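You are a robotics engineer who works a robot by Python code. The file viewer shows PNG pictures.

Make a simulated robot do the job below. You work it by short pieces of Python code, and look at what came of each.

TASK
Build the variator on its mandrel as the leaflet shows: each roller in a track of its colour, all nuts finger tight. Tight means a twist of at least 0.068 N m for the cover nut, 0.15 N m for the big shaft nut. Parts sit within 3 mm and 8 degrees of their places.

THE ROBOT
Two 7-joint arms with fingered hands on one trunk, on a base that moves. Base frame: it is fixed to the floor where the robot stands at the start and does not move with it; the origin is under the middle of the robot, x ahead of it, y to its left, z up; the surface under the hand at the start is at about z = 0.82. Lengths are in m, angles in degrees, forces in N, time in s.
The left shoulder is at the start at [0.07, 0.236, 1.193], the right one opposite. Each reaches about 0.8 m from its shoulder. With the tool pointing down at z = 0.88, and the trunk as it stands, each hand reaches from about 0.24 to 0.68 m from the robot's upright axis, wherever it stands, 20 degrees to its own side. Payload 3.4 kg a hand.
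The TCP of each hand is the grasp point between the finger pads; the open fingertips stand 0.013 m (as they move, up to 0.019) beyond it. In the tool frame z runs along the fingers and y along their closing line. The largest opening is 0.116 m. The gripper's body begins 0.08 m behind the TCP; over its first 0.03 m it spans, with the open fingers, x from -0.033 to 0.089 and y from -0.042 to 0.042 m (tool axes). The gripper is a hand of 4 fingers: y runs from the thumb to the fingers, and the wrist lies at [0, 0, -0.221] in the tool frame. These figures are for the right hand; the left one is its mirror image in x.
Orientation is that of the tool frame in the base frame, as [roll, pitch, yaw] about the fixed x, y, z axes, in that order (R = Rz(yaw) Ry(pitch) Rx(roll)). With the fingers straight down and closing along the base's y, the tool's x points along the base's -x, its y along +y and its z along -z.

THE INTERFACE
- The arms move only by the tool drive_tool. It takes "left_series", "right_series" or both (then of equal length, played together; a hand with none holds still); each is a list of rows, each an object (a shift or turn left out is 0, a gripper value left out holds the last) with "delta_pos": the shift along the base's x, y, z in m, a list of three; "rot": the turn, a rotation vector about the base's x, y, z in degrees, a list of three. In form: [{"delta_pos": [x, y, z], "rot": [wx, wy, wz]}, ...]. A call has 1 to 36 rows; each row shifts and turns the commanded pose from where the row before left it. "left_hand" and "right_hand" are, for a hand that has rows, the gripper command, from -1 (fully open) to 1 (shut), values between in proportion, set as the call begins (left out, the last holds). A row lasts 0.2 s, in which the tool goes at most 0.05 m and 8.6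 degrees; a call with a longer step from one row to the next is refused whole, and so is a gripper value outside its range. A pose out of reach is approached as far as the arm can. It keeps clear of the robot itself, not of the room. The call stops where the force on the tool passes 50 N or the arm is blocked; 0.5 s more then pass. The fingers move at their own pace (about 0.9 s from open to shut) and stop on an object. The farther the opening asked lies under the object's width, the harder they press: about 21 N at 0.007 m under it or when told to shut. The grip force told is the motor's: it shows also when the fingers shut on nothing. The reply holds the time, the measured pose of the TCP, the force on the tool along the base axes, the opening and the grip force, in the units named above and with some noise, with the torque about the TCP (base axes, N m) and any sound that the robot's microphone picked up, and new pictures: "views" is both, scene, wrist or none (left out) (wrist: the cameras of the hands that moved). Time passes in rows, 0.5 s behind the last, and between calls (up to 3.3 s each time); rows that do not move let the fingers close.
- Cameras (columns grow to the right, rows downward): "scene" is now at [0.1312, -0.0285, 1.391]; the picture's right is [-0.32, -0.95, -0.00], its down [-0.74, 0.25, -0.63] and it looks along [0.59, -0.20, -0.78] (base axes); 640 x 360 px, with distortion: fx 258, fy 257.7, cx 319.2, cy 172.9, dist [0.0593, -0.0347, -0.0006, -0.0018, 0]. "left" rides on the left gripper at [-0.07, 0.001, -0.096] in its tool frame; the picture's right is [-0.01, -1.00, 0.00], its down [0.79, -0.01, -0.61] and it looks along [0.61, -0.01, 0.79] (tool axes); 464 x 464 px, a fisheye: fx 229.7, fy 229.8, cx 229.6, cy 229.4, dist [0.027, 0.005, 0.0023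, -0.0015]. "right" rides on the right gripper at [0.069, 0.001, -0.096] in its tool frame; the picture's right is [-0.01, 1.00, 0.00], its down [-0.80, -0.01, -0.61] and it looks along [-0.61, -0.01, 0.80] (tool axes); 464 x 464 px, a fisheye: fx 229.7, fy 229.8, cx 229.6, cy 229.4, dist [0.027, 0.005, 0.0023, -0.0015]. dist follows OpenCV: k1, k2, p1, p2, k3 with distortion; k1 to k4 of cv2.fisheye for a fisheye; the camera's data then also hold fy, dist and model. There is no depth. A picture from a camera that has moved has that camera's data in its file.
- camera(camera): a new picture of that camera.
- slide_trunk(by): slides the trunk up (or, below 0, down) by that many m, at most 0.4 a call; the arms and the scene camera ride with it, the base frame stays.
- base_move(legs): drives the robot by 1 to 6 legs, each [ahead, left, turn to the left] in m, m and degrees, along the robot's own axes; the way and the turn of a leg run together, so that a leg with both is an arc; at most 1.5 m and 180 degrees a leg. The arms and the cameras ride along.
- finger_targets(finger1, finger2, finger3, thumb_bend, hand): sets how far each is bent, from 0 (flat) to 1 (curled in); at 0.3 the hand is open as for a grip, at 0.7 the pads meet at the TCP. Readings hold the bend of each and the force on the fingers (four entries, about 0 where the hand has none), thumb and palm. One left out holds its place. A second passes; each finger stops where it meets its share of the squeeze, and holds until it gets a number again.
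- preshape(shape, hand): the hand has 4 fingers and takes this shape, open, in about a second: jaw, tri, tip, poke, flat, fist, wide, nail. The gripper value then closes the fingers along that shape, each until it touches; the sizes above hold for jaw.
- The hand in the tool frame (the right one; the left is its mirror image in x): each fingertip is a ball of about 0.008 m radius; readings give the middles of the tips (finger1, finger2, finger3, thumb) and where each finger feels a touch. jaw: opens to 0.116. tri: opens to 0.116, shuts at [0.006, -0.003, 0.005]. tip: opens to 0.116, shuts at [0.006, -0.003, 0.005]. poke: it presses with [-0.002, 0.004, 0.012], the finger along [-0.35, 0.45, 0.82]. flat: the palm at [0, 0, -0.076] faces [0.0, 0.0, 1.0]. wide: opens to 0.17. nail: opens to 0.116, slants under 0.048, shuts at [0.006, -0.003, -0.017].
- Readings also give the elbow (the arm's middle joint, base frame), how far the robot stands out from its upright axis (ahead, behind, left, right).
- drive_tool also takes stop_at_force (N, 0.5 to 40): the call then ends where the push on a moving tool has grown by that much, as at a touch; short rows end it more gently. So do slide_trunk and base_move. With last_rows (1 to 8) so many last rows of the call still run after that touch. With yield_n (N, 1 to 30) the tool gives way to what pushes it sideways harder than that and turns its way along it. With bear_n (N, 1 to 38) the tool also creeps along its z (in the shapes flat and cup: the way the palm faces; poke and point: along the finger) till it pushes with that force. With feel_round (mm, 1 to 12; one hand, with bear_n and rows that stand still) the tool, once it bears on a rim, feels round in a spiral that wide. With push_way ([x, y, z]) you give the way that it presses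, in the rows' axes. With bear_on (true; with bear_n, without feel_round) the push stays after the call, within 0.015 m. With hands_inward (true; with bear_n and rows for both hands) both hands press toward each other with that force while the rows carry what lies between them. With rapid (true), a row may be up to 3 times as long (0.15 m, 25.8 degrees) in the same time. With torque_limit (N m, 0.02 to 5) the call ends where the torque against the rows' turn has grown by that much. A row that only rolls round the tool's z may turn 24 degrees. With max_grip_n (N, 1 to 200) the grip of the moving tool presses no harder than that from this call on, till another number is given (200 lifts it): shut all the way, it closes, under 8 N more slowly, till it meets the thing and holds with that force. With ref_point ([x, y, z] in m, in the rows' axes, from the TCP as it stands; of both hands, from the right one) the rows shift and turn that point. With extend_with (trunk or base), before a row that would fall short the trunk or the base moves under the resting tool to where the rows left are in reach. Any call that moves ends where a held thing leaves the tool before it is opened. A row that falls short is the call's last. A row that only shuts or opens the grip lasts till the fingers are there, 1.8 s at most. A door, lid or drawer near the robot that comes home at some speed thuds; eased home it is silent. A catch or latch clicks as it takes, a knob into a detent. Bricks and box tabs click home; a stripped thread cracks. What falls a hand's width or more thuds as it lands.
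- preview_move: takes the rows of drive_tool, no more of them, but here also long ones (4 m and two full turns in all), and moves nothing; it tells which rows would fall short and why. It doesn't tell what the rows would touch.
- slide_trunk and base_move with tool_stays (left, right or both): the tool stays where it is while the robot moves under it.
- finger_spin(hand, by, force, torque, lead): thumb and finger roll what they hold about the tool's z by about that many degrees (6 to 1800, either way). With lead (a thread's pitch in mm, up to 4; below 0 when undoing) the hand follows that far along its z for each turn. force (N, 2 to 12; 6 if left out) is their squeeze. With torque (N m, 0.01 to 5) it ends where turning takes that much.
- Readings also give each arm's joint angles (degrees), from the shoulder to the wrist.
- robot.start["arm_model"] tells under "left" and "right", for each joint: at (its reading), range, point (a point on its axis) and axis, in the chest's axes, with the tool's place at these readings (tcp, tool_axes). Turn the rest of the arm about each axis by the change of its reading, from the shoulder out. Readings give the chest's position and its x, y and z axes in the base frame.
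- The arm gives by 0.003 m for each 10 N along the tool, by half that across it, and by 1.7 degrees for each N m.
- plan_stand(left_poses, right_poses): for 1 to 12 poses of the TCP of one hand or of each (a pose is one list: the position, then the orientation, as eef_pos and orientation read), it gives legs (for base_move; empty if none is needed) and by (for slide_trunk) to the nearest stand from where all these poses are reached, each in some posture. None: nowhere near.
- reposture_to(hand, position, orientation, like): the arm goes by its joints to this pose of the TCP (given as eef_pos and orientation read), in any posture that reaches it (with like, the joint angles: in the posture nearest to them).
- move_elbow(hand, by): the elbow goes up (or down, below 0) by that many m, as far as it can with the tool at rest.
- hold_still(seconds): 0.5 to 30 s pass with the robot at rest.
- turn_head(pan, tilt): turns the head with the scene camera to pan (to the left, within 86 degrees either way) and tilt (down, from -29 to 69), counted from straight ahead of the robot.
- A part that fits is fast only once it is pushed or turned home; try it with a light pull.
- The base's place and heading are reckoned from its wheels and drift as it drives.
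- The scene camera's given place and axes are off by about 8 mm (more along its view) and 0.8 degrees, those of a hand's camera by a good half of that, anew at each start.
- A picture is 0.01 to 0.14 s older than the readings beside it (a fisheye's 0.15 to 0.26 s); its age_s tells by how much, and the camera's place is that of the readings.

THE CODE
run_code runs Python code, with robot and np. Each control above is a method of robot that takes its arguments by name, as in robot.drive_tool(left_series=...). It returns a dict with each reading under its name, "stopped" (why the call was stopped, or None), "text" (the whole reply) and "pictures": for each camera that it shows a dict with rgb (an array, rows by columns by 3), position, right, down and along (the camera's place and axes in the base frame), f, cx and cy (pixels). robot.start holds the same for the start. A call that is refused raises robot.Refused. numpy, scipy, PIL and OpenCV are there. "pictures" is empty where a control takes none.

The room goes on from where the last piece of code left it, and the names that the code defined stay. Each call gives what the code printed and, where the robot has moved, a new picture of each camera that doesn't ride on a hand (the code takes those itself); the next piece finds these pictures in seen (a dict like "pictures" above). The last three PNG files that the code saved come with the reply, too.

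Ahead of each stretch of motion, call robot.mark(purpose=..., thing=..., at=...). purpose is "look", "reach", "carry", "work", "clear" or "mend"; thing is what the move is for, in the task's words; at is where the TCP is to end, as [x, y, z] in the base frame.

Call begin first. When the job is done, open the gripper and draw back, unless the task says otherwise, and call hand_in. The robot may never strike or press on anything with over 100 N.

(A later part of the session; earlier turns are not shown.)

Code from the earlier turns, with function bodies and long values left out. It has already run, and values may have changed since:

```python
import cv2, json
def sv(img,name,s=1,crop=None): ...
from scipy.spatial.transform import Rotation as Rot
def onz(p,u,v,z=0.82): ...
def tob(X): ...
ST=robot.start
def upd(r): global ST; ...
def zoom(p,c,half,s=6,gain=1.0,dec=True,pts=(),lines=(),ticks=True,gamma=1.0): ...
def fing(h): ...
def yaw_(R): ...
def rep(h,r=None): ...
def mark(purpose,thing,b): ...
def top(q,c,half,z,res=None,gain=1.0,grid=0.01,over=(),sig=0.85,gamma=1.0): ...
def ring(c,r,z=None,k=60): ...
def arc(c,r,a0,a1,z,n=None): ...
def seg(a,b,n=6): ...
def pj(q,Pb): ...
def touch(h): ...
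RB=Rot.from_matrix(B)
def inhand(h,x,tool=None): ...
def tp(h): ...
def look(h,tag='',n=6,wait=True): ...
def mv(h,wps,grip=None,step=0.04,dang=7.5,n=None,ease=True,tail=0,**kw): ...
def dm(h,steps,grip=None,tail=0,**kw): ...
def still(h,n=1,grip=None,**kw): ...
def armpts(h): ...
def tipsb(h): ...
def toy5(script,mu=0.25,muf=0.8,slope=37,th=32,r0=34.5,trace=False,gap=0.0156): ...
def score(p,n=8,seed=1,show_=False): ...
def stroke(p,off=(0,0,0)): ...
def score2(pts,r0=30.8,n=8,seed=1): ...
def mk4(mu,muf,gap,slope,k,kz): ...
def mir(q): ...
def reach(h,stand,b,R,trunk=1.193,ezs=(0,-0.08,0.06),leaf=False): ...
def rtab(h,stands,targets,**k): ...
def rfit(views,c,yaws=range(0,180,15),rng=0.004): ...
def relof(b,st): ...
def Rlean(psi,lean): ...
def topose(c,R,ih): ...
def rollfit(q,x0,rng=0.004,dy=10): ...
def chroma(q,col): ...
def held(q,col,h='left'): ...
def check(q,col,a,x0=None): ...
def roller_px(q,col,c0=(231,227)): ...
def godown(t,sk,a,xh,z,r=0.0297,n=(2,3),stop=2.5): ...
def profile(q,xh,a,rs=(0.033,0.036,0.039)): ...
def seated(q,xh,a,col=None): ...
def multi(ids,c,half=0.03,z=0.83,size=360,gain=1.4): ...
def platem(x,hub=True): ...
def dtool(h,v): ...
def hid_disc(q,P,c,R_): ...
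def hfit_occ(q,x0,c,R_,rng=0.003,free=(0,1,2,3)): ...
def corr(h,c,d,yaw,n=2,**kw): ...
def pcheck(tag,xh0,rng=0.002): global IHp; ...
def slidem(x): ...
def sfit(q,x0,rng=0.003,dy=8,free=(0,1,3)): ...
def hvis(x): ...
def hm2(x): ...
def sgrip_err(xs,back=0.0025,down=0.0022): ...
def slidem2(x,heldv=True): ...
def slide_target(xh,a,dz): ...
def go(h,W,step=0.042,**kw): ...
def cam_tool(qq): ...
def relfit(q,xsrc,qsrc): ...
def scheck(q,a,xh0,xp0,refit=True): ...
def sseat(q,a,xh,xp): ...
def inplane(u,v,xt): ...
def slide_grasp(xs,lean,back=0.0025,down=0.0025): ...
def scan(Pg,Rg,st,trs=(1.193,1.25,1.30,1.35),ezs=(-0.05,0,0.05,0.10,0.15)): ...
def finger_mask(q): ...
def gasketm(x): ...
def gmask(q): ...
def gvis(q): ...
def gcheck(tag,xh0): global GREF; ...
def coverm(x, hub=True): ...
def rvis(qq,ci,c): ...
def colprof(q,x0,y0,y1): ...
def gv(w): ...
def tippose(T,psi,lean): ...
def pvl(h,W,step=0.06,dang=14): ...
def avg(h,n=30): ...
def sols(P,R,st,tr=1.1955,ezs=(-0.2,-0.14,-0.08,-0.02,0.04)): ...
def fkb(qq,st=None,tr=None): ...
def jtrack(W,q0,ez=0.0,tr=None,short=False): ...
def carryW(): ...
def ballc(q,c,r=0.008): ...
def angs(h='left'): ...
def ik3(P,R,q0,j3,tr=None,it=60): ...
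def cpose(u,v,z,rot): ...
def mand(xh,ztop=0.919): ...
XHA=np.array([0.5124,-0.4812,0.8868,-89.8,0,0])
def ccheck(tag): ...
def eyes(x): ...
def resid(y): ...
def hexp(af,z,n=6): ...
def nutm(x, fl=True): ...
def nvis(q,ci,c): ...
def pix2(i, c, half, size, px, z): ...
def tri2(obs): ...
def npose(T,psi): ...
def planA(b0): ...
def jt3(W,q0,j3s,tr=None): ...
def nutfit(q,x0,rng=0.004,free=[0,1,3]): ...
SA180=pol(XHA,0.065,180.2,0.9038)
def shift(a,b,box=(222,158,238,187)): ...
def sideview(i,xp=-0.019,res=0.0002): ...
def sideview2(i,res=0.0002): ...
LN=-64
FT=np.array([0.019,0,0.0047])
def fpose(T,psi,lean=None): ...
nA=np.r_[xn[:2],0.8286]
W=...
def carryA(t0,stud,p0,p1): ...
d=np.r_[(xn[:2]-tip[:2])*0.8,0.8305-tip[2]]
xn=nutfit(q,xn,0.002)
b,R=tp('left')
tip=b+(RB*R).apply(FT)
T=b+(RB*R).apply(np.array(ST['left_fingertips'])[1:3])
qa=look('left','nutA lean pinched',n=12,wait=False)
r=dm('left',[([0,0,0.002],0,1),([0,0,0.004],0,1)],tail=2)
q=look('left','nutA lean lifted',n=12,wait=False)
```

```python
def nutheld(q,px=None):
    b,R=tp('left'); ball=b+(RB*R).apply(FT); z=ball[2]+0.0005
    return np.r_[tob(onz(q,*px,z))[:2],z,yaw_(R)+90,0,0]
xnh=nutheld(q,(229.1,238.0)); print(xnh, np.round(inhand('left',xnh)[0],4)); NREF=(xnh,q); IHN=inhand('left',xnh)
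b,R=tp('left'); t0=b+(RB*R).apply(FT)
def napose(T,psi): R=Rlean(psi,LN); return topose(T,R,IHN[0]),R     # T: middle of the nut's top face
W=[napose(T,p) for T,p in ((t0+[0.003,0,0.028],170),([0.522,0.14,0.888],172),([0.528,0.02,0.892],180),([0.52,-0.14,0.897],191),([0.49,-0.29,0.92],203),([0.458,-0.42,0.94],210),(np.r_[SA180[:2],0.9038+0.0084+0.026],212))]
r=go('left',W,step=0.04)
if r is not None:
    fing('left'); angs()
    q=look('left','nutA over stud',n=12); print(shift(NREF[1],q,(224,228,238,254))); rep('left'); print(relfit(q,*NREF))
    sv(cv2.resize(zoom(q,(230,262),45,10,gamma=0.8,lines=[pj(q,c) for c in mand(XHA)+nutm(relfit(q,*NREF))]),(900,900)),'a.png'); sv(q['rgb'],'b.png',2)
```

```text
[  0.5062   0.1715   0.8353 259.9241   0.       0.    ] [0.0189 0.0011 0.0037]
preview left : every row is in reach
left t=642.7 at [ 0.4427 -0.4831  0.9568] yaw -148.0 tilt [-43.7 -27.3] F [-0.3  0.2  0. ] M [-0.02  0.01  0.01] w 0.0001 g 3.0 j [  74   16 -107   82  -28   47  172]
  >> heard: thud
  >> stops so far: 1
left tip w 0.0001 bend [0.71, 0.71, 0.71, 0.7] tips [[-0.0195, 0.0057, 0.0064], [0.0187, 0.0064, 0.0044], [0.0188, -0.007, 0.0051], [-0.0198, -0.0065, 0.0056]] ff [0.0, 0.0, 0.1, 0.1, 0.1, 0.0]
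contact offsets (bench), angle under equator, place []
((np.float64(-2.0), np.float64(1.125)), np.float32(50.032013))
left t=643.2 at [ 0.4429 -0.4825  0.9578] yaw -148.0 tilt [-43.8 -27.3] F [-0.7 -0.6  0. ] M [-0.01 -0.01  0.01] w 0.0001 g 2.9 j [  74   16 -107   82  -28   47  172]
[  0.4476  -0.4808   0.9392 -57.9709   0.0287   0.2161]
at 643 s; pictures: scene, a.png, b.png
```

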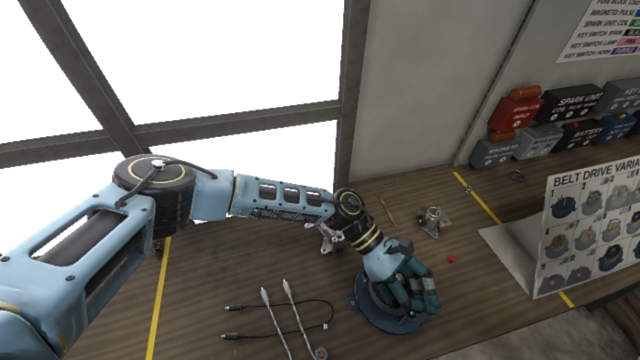

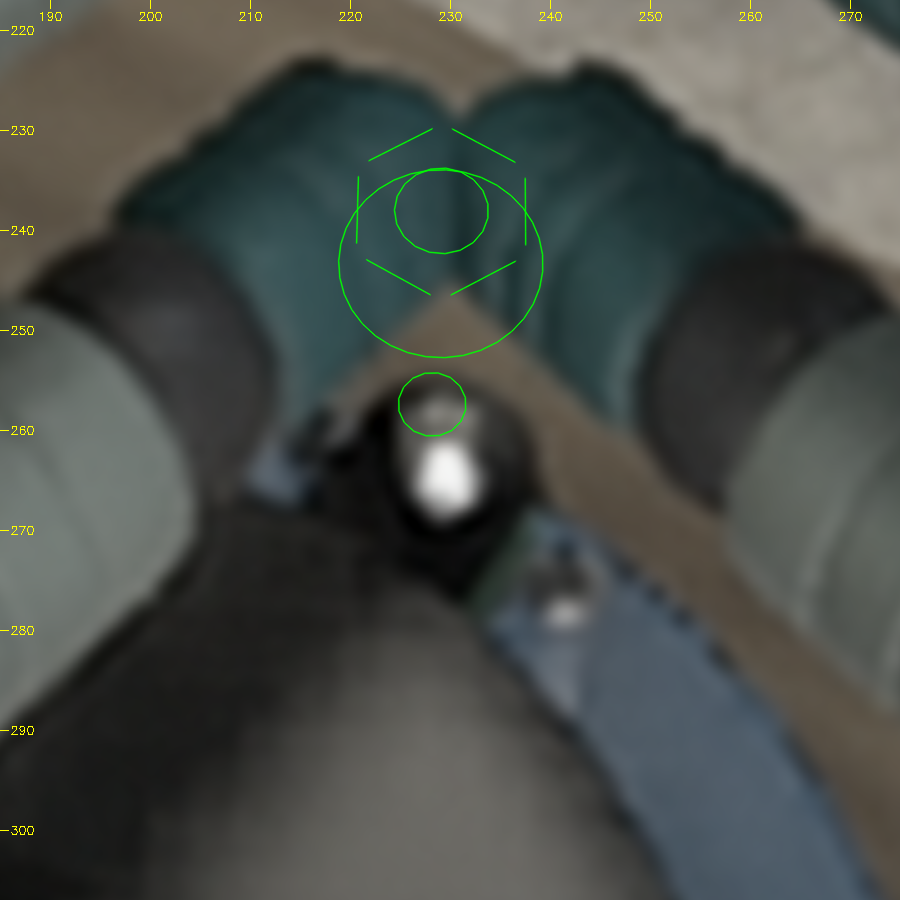

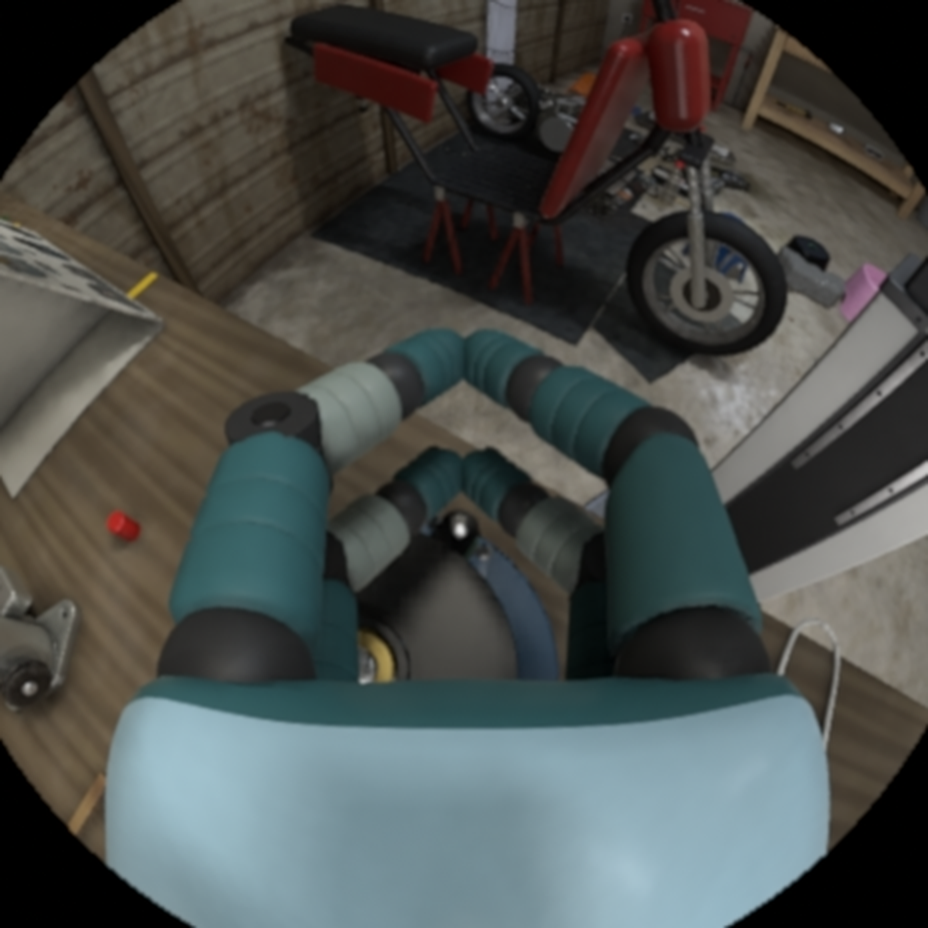

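```python
s=look('scene','nutA dropped',n=16,wait=False)
sv(zoom(s,(310,320),(60,38),10,gamma=0.85),'a.png')
print(tob(onz(s,325.5,326,0.826)))
sv(top(s,[0.49,-0.28],0.10,0.8226,grid=0.02),'b.png')
print(ST['text'][-400:])
```

```text
[ 0.4845 -0.3146  0.826 ]
es: [-44.6, 73.1, 71.3, 141.0, -77.9, 115.0, 83.0]
right_elbow: [-0.1441, -0.6782, 1.2166]
trunk travel left (down, up): [-0.769, 0.171]
robot x, y, heading: [0.1304, -0.2565, -38.1]
stands out: [0.496, 0.263, 0.353, 0.575]
chest position: [0.1334, -0.2584, 1.2632]
chest axes: [[0.7888, -0.6146, -0.002], [0.6146, 0.7888, 0.0013], [0.0007, -0.0023, 1.0]]
head pan, tilt: [10.1, 45.0]
stops so far: 1
at 643 s; pictures: a.png, b.png
```

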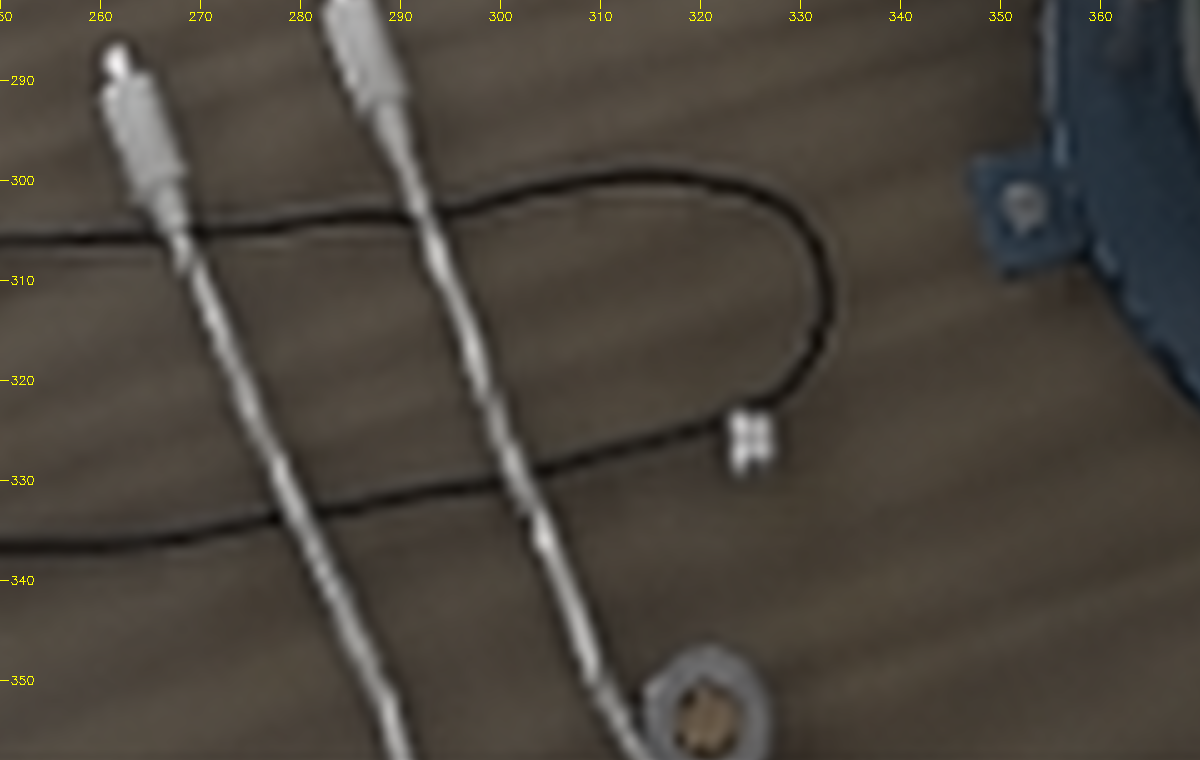

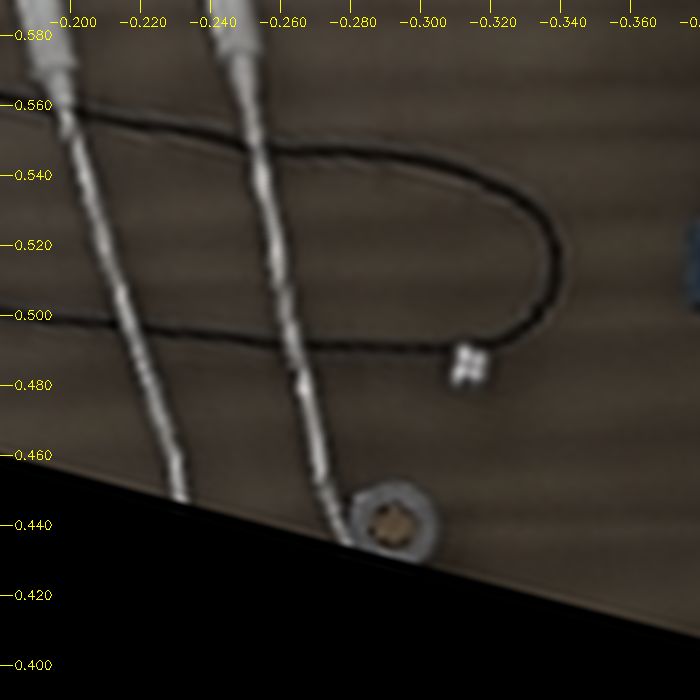

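```python
mark('mend','cover nut',fpose([0.4845,-0.306,0.8286],197)[0])
W=[fpose([0.462,-0.40,0.925],206),fpose([0.48,-0.33,0.885],199),fpose([0.4845,-0.308,0.862],197)]
r=go('left',W,step=0.036,grip=gv(0.038),max_grip_n=200,stop_at_force=None) if False else go('left',W,step=0.036,grip=gv(0.038),max_grip_n=200)
q=look('left','nutA side hover',n=14); rep('left'); fing('left'); print(np.round(armpts('left'),3))
sv(cv2.resize(zoom(q,(230,255),70,7,gamma=0.85),(900,900)),'a.png'); sv(top(q,[0.4845,-0.3146],0.02,0.8266,grid=0.005),'b.png')
```

```text
preview left : every row is in reach
left t=645.1 at [ 0.4806 -0.3092  0.8811] yaw -163.0 tilt [-49.2 -15.1] F [-0.  -0.6 -0.8] M [-0.01  0.02 -0.03] w 0.0374 g 0.1 j [  72   30 -119   82  -27   65  146]
  >> stops so far: 1
left t=645.6 at [ 0.4787 -0.3119  0.8777] yaw -163.2 tilt [-49.3 -15. ] F [-0.9 -0.4 -0.2] M [-0.03  0.02  0.01] w 0.0374 g 0.1 j [  72   30 -119   82  -27   65  147]
left tip w 0.0374 bend [0.57, 0.57, 0.57, 0.57] tips [[-0.0183, 0.0264, 0.0047], [0.0191, 0.0271, 0.0052], [0.0182, -0.0263, 0.0057], [-0.0195, -0.0276, 0.0054]] ff [0.0, 0.1, 0.1, 0.0, 0.0, 0.0]
[[ 0.361 -0.029  1.261]
 [ 0.621 -0.022  1.171]
 [ 0.668 -0.25   0.975]]
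at 646 s; pictures: scene, a.png, b.png
```

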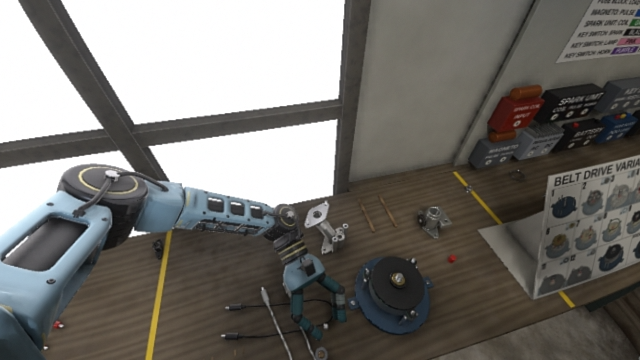

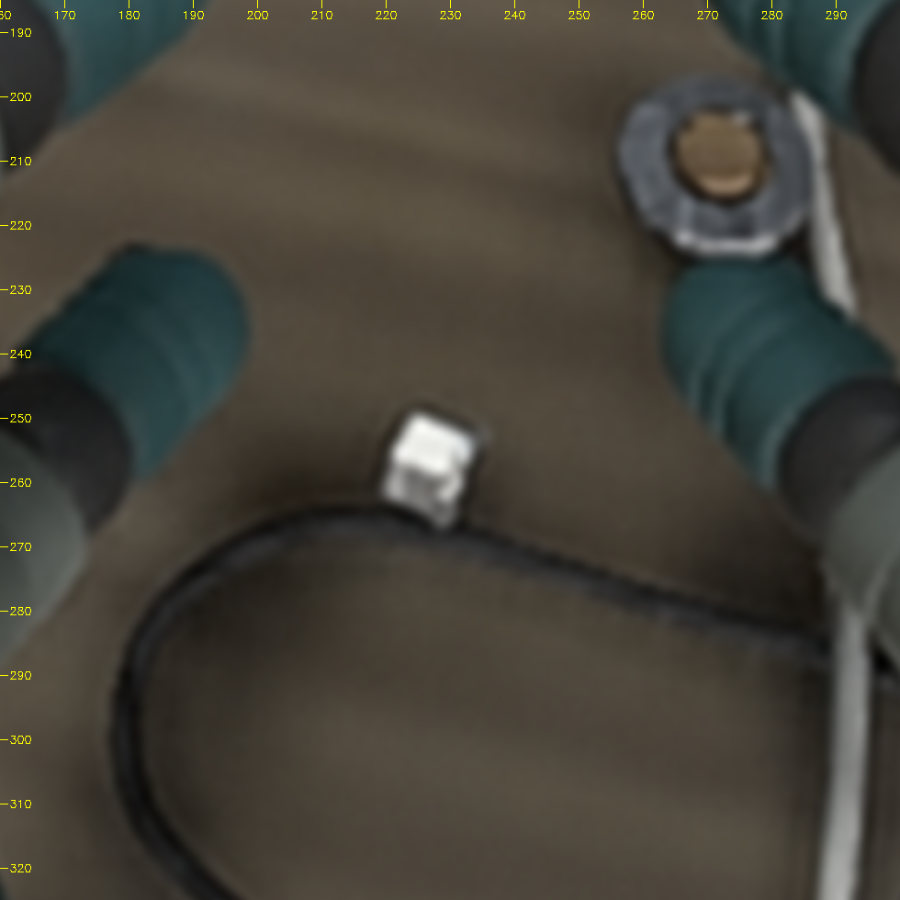

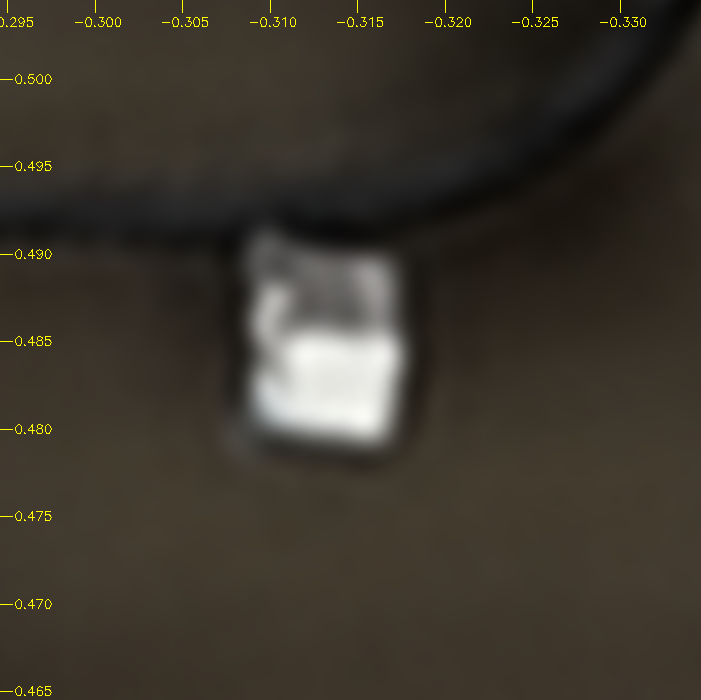

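```python
R=Rlean(196,LN); F2=np.array([0.019,0.020,0.005])
P=topose([0.4847,-0.3278,0.8315],R,F2); b,_=tp('left')
r=mv('left',[(b+(P-b)*[0.9,0.9,0.6],R),(P,R)],n=4,grip=gv(0.024),stop_at_force=3.0)
q=look('left','nutA side low',n=14); rep('left'); fing('left'); print(np.round(tipsb('left'),4))
b,R=tp('left'); T=b+(RB*R).apply([[0.019,0.02,0.005],[0.019,-0.02,0.005]])
sv(cv2.resize(zoom(q,(222,240),50,9,gamma=0.85,lines=[pj(q,ballc(q,c)) for c in T]),(900,900)),'a.png'); sv(top(q,[0.4845,-0.3146],0.02,0.8266,grid=0.005),'b.png')
```

```text
left t=647.2 at [ 0.4755 -0.3096  0.8508] yaw -164.0 tilt [-49.5 -14.2] F [ 0.3 -0.  -1.1] M [-0.02 -0.01  0.02] w 0.0227 g 0.1 j [  69   28 -119   77  -28   66  144]
  >> stops so far: 1
left t=647.7 at [ 0.4767 -0.3086  0.8518] yaw -163.8 tilt [-49.5 -14.3] F [ 0.2 -0.   0.3] M [0.01 0.   0.01] w 0.0227 g 0.1 j [  69   28 -119   77  -28   66  144]
left tip w 0.0227 bend [0.62, 0.62, 0.62, 0.62] tips [[-0.0195, 0.0198, 0.0055], [0.0192, 0.0198, 0.0042], [0.0192, -0.0209, 0.0053], [-0.0189, -0.0201, 0.0053]] ff [0.0, 0.0, 0.1, 0.0, 0.0, 0.0]
[[ 0.4692 -0.3314  0.8669]
 [ 0.4866 -0.3263  0.8327]
 [ 0.4744 -0.2874  0.8323]
 [ 0.4585 -0.293   0.8665]]
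at 648 s; pictures: scene, a.png, b.png
```

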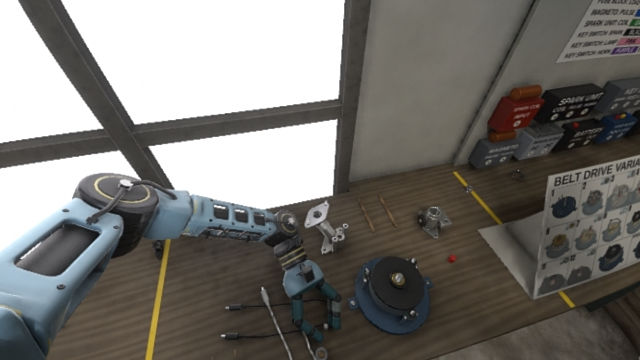

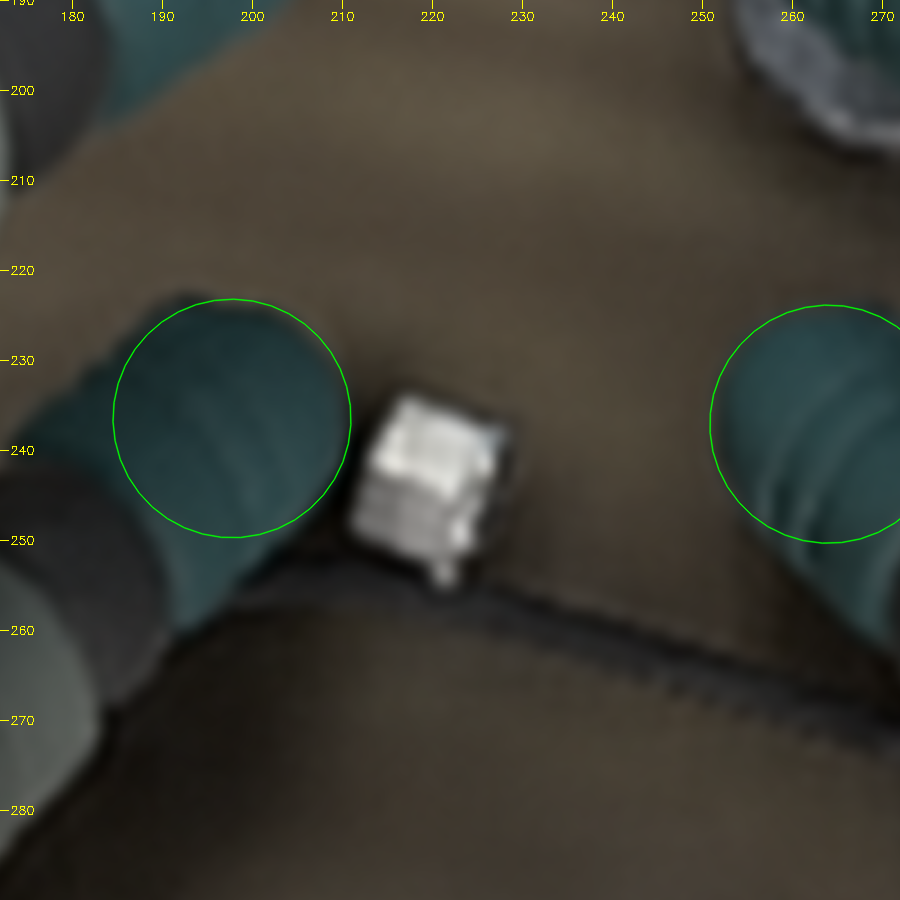

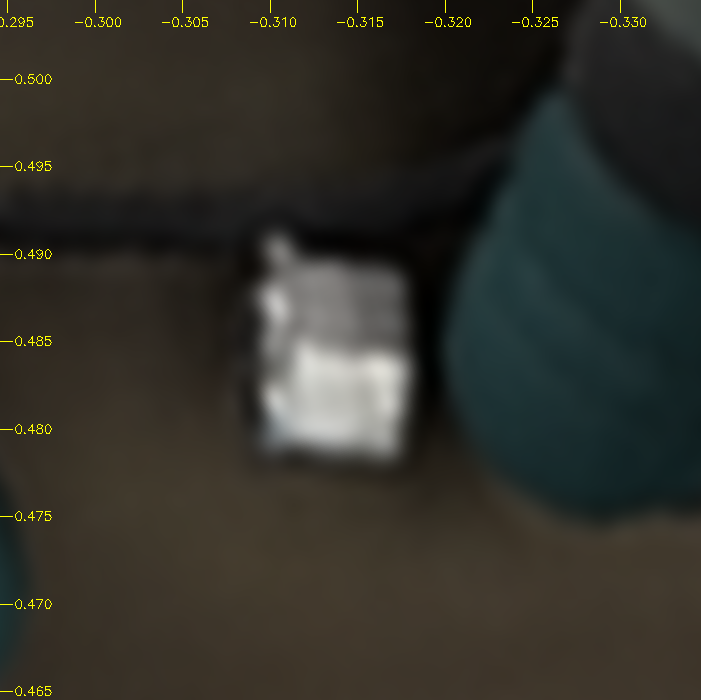

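```python
r=dm('left',[([-0.0016,-0.0004,-0.0036],0,2),([0.0002,0.0085,0],0,7)],stop_at_force=5.0)
q=look('left','nutA tipped?',n=14); rep('left'); fing('left'); touch('left'); print(np.round(tipsb('left'),4))
sv(cv2.resize(zoom(q,(228,240),50,9,gamma=0.85),(900,900)),'a.png'); sv(top(q,[0.4845,-0.3066],0.02,0.8286,grid=0.005),'b.png')
```

```text
left t=650.1 at [ 0.4753 -0.3005  0.8482] yaw -163.8 tilt [-49.5 -14.3] F [0.2 0.4 0.2] M [-0.03 -0.02  0.02] w 0.0232 g 0.0 j [  68   29 -120   78  -28   66  143]
  >> stops so far: 1
left t=650.7 at [ 0.4754 -0.3002  0.8481] yaw -163.8 tilt [-49.4 -14.3] F [0.2 0.4 0.9] M [-0.02  0.   -0.02] w 0.0234 g 0.2 j [  68   29 -120   77  -28   66  143]
left tip w 0.0234 bend [0.62, 0.62, 0.62, 0.62] tips [[-0.0195, 0.0198, 0.0055], [0.0187, 0.0199, 0.0039], [0.0192, -0.0209, 0.0053], [-0.0189, -0.0201, 0.0053]] ff [0.0, 0.0, 0.0, 0.0, 0.0, 0.1]
touch None meanF [-0.02 -0.41  0.54]
[[ 0.4679 -0.323   0.8631]
 [ 0.4855 -0.3179  0.8295]
 [ 0.4731 -0.279   0.8286]
 [ 0.4572 -0.2846  0.8628]]
at 651 s; pictures: scene, a.png, b.png
```

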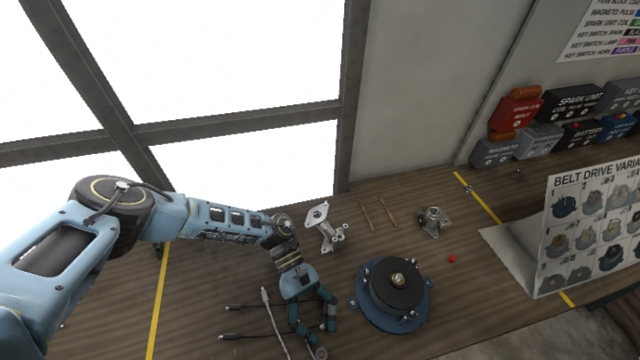

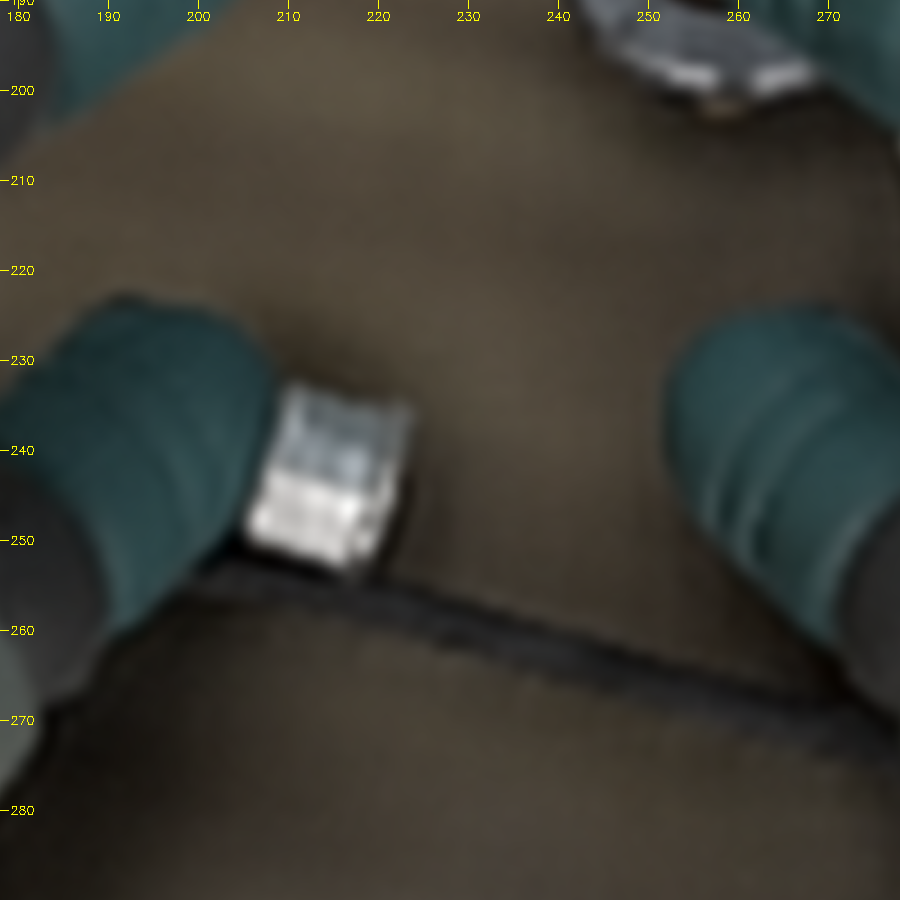

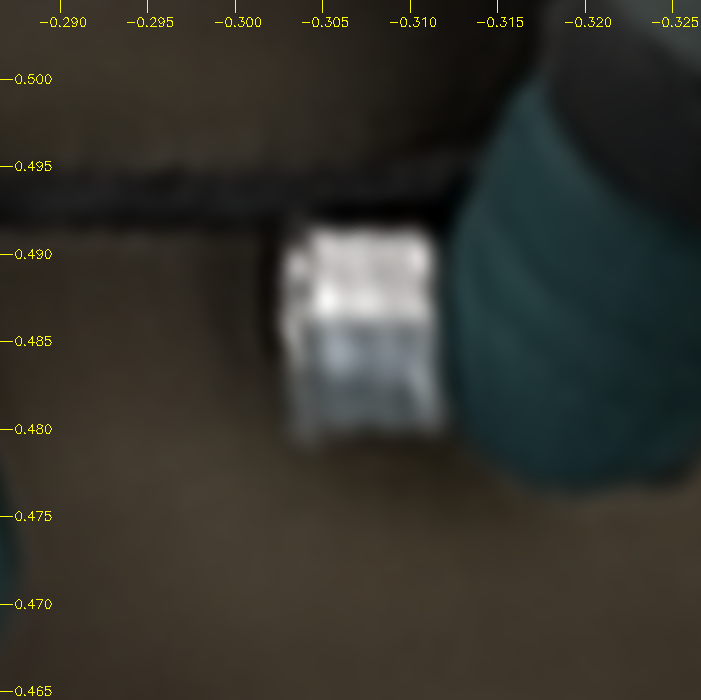

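```python
zb0=tipsb('left')[1:3,2].mean(); print('ball z at bench',zb0)
r=dm('left',[([0,-0.003,0.003],0,1),([0.006,-0.011,0.0125],0,2)])
q=look('left','nutA side 2',n=16); rep('left'); fing('left'); print(np.round(tipsb('left'),4))
def nut3(c,ang,tilt,roll):
    # c: middle of the flange's outer face; ang: bench angle from top end to flange; tilt>0: top end up
    R=Rot.from_euler('z',ang+180,degrees=True)*Rot.from_euler('y',90-tilt,degrees=True)*Rot.from_euler('z',roll,degrees=True)
    L=[arc((0,0),0.0064,0,360,0,40),arc((0,0),0.0064,0,360,0.0012,40)]+hexp(0.010,0.0084)
    r=0.005/np.cos(np.radians(30)); L+=[seg((r*np.cos(np.radians(30+60*i)),r*np.sin(np.radians(30+60*i)),0.0012),(r*np.cos(np.radians(30+60*i)),r*np.sin(np.radians(30+60*i)),0.0084),4) for i in range(6)]
    return [R.apply(P)+c for P in L]
sv(cv2.resize(zoom(q,(240,245),36,12,gamma=0.85),(860,860)),'a.png'); sv(top(q,[0.4845,-0.3066],0.016,0.8269,grid=0.005),'b.png')
```

```text
ball z at bench 0.8290673695295867
left t=651.8 at [ 0.4814 -0.3142  0.8636] yaw -163.8 tilt [-49.4 -14.3] F [ 0.8 -0.1 -0.2] M [-0.01  0.02 -0.03] w 0.0233 g 0.1 j [  70   28 -119   77  -27   66  145]
  >> stops so far: 1
left t=652.4 at [ 0.4819 -0.3136  0.8638] yaw -163.7 tilt [-49.4 -14.3] F [-0.1 -0.  -0.6] M [ 0.02  0.01 -0.03] w 0.0233 g 0.1 j [  70   28 -119   77  -27   67  145]
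left tip w 0.0233 bend [0.62, 0.62, 0.62, 0.62] tips [[-0.0195, 0.0198, 0.0055], [0.0187, 0.0199, 0.0039], [0.0192, -0.0209, 0.0053], [-0.0189, -0.0201, 0.0053]] ff [0.0, 0.1, 0.0, 0.0, 0.0, 0.1]
[[ 0.4745 -0.3364  0.8788]
 [ 0.492  -0.3313  0.8453]
 [ 0.4796 -0.2924  0.8443]
 [ 0.4637 -0.298   0.8785]]
at 652 s; pictures: scene, a.png, b.png
```

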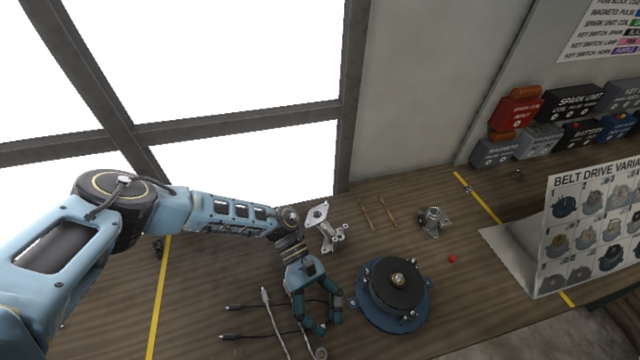

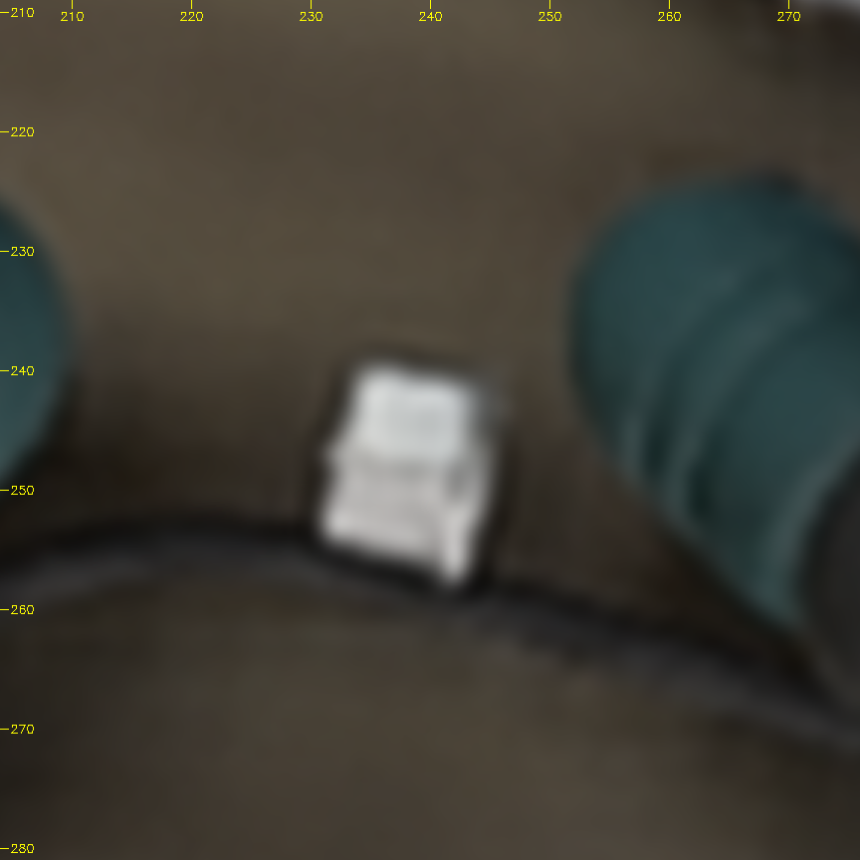

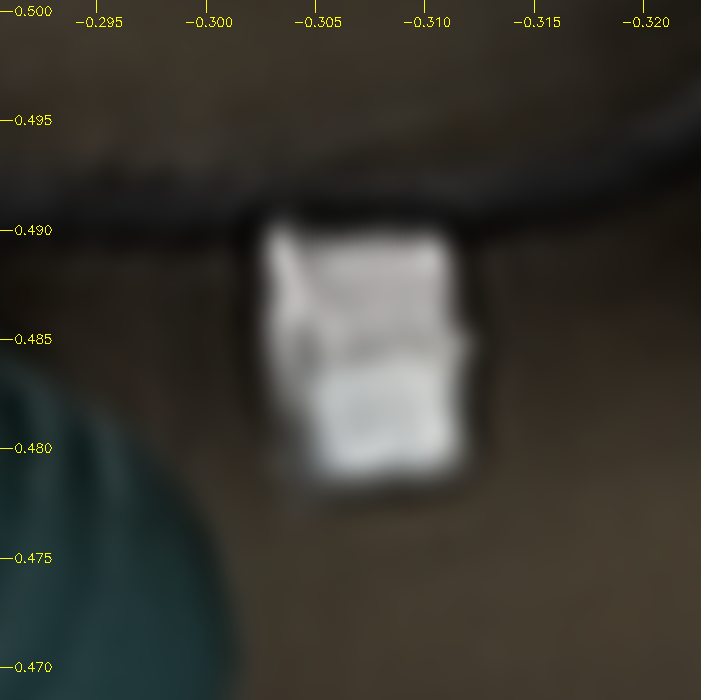

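```python
rep('left'); print(q['tag'])
ims=[]
for c,ang,roll in (([0.4840,-0.3029,0.8269],95,0),([0.4840,-0.3029,0.8269],95,30)):
    L=nut3(np.array(c),ang,-10,roll)
    ims.append(cv2.resize(zoom(q,(238,248),16,20,gamma=0.85,lines=[pj(q,l) for l in L]),(600,600)))
sv(np.hstack(ims),'a.png')
b,R=tp('left'); T=b+(RB*R).apply([[0.019,0.020,0.005],[0.019,-0.020,0.005]]); print(np.round(T,4))
sv(cv2.resize(zoom(q,(232,240),50,9,gamma=0.7,lines=[pj(q,ballc(q,c)) for c in T]),(900,900)),'b.png')
```

```text
left t=652.4 at [ 0.4819 -0.3136  0.8638] yaw -163.7 tilt [-49.4 -14.3] F [-0.1 -0.  -0.6] M [ 0.02  0.01 -0.03] w 0.0233 g 0.1 j [  70   28 -119   77  -27   67  145]
nutA side 2
[[ 0.4913 -0.3316  0.8445]
 [ 0.48   -0.2932  0.8447]]
at 652 s; pictures: a.png, b.png
```

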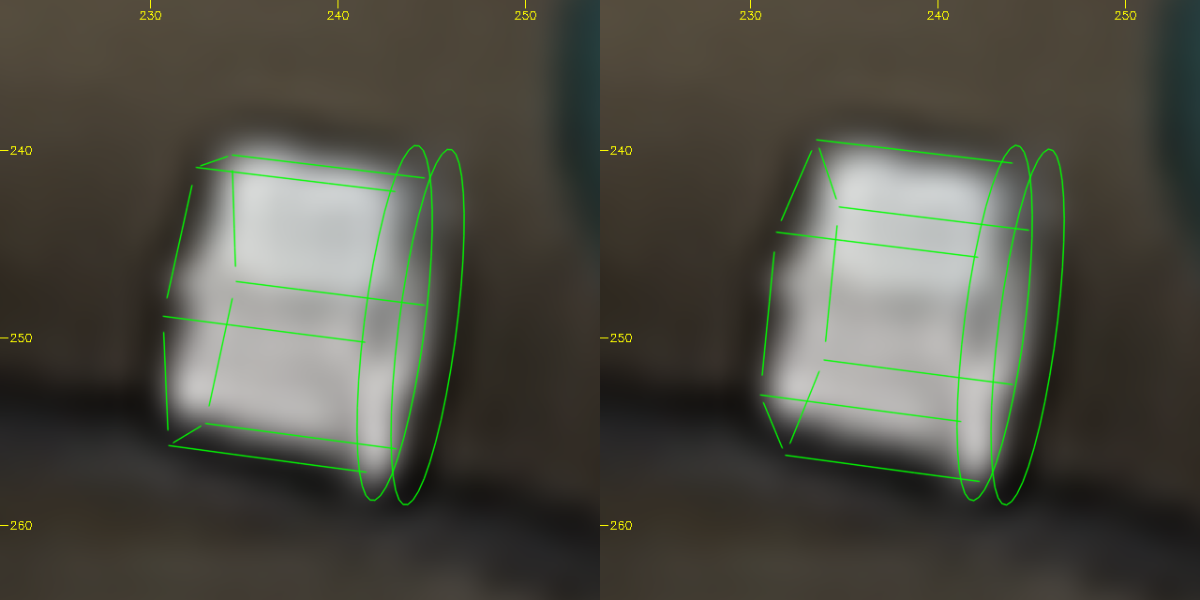

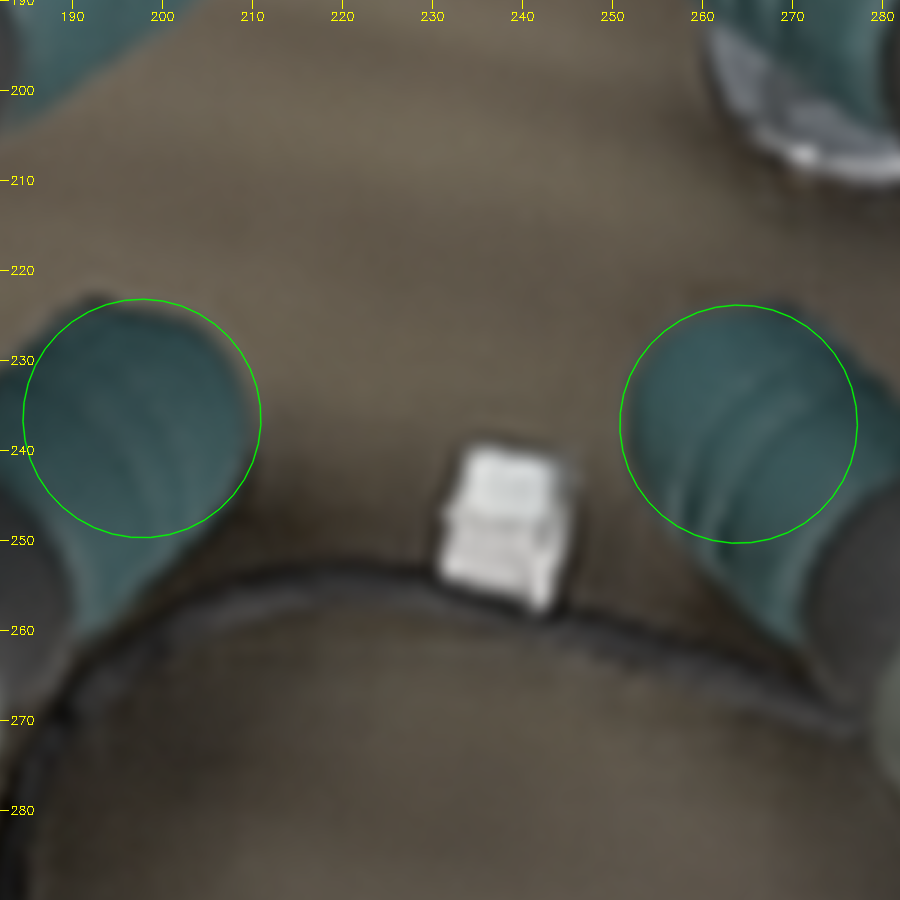

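```python
c3=np.array([0.4800,-0.2929,0.8447]); tg=np.array([0.4842,-0.3048,0.8409]); d=tg-c3
r=dm('left',[(d*[1,1,0],0,2),(d*[0,0,1],0,2)],tail=1); fing('left'); touch('left'); angs()
q=look('left','nutA rim',n=14,wait=False); rep('left'); print(np.round(tipsb('left'),4))
sv(cv2.resize(zoom(q,(258,242),30,14,gamma=0.8),(840,840)),'a.png')
```

```text
left t=653.6 at [ 0.4861 -0.3255  0.86  ] yaw -163.7 tilt [-49.4 -14.3] F [ 0.5  1.  -0.3] M [ 0.02 -0.03  0.  ] w 0.0233 g 0.1 j [  69   25 -118   73  -27   68  145]
  >> stops so far: 1
left tip w 0.0233 bend [0.62, 0.62, 0.62, 0.62] tips [[-0.0195, 0.0198, 0.0055], [0.0187, 0.0199, 0.0039], [0.0192, -0.0209, 0.0053], [-0.0189, -0.0201, 0.0053]] ff [0.1, 0.0, 0.0, 0.0, 0.0, 0.0]
touch None meanF None
contact offsets (bench), angle under equator, place []
left t=653.6 at [ 0.4862 -0.3256  0.8602] yaw -163.7 tilt [-49.4 -14.3] F [ 0.5  1.  -0.3] M [ 0.02 -0.03  0.  ] w 0.0233 g 0.1 j [  69   25 -118   73  -27   68  145]
[[ 0.4788 -0.3485  0.8752]
 [ 0.4963 -0.3433  0.8416]
 [ 0.4839 -0.3044  0.8407]
 [ 0.468  -0.31    0.8749]]
at 654 s; pictures: scene, a.png
```

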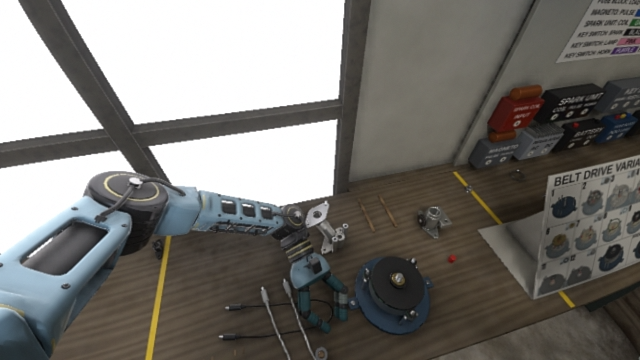

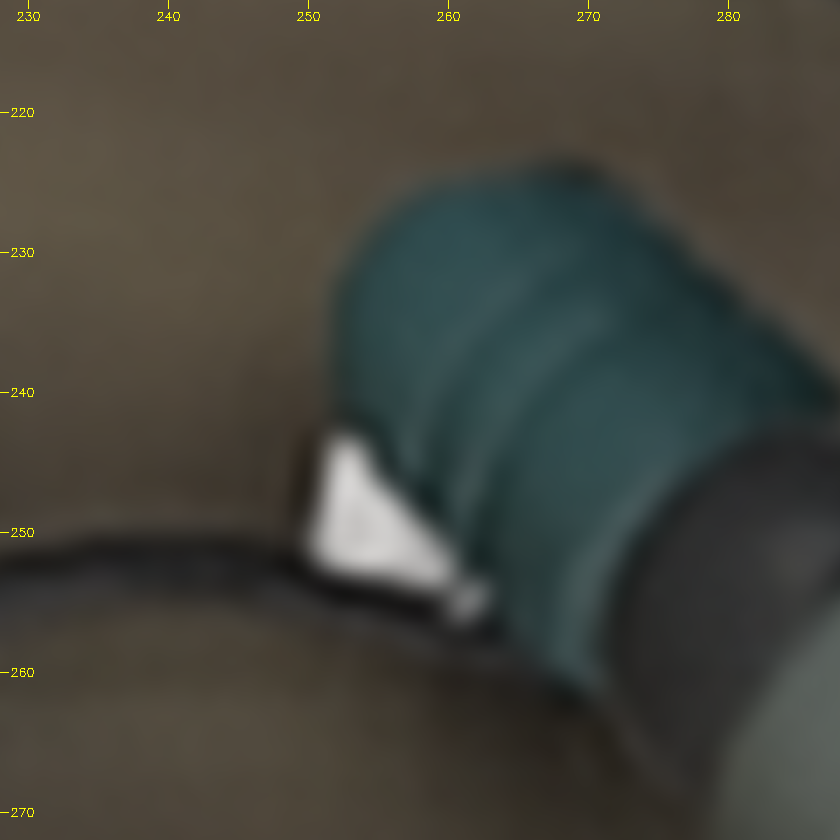

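```python
r=dm('left',[([0,0,-0.0011],0,1)]); fing('left'); touch('left'); angs(); print(np.round(tipsb('left'),4))
q=look('left','nutA rim 2',n=14,wait=False)
sv(cv2.resize(zoom(q,(258,242),30,14,gamma=0.8),(840,840)),'a.png')
```

```text
left t=654.2 at [ 0.4862 -0.3256  0.8591] yaw -163.7 tilt [-49.4 -14.3] F [-0.7 -1.   0.1] M [0.01 0.01 0.01] w 0.0233 g 0.0 j [  69   25 -118   73  -27   68  145]
  >> stops so far: 1
left tip w 0.0233 bend [0.62, 0.62, 0.62, 0.62] tips [[-0.0195, 0.0198, 0.0055], [0.0187, 0.0199, 0.0039], [0.0192, -0.0209, 0.0053], [-0.0189, -0.0201, 0.0053]] ff [0.0, 0.0, 0.0, 0.1, 0.0, 0.1]
touch None meanF None
contact offsets (bench), angle under equator, place []
[[ 0.4788 -0.3485  0.8741]
 [ 0.4963 -0.3433  0.8405]
 [ 0.4839 -0.3044  0.8396]
 [ 0.468  -0.31    0.8738]]
at 654 s; pictures: scene, a.png
```

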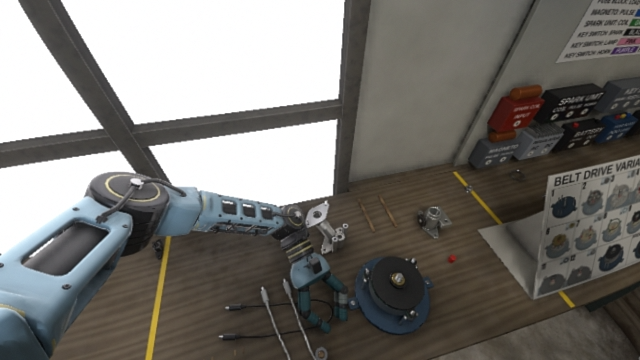

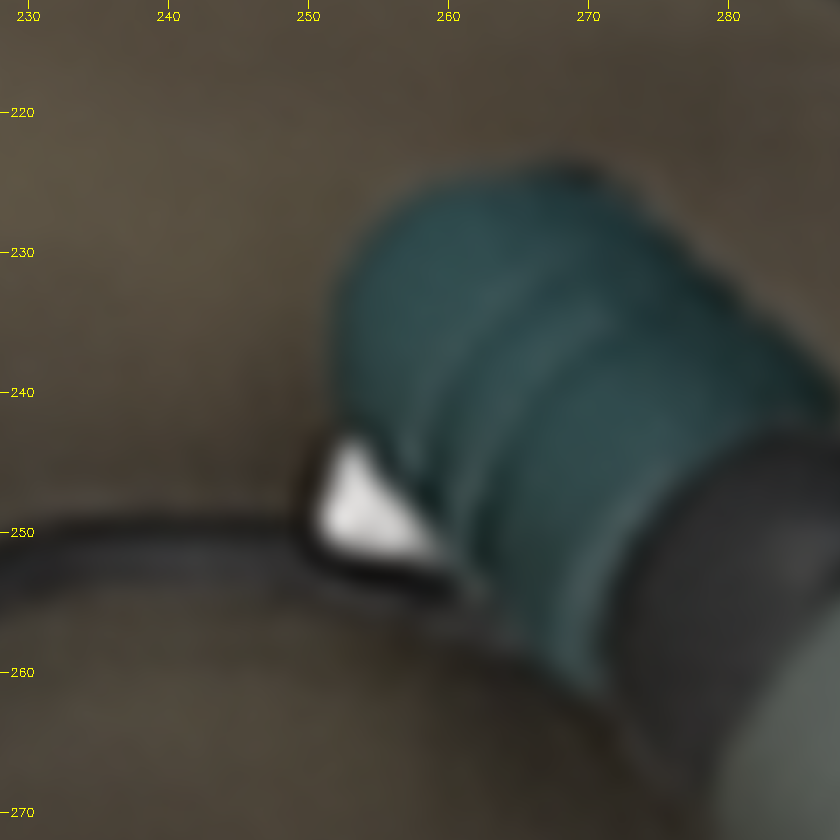

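```python
r=dm('left',[([-0.0004,0.0008,-0.0011],0,1)]); fing('left'); touch('left'); angs(); print(np.round(tipsb('left'),4))
q=look('left','nutA rim 3',n=14,wait=False)
sv(cv2.resize(zoom(q,(258,242),30,14,gamma=0.8),(840,840)),'a.png')
```

```text
left t=654.8 at [ 0.4861 -0.3245  0.8581] yaw -163.7 tilt [-49.4 -14.3] F [-0.4 -0.   0.4] M [ 0.02 -0.03  0.01] w 0.0233 g 0.1 j [  69   25 -118   73  -27   68  145]
  >> stops so far: 1
left tip w 0.0233 bend [0.62, 0.62, 0.62, 0.62] tips [[-0.0195, 0.0198, 0.0055], [0.0187, 0.0199, 0.0039], [0.0192, -0.0209, 0.0053], [-0.0189, -0.0201, 0.0053]] ff [0.0, 0.1, 0.0, 0.0, 0.0, 0.1]
touch None meanF None
contact offsets (bench), angle under equator, place []
[[ 0.4787 -0.3474  0.8731]
 [ 0.4962 -0.3422  0.8395]
 [ 0.4838 -0.3033  0.8387]
 [ 0.4679 -0.309   0.8728]]
at 655 s; pictures: scene, a.png
```

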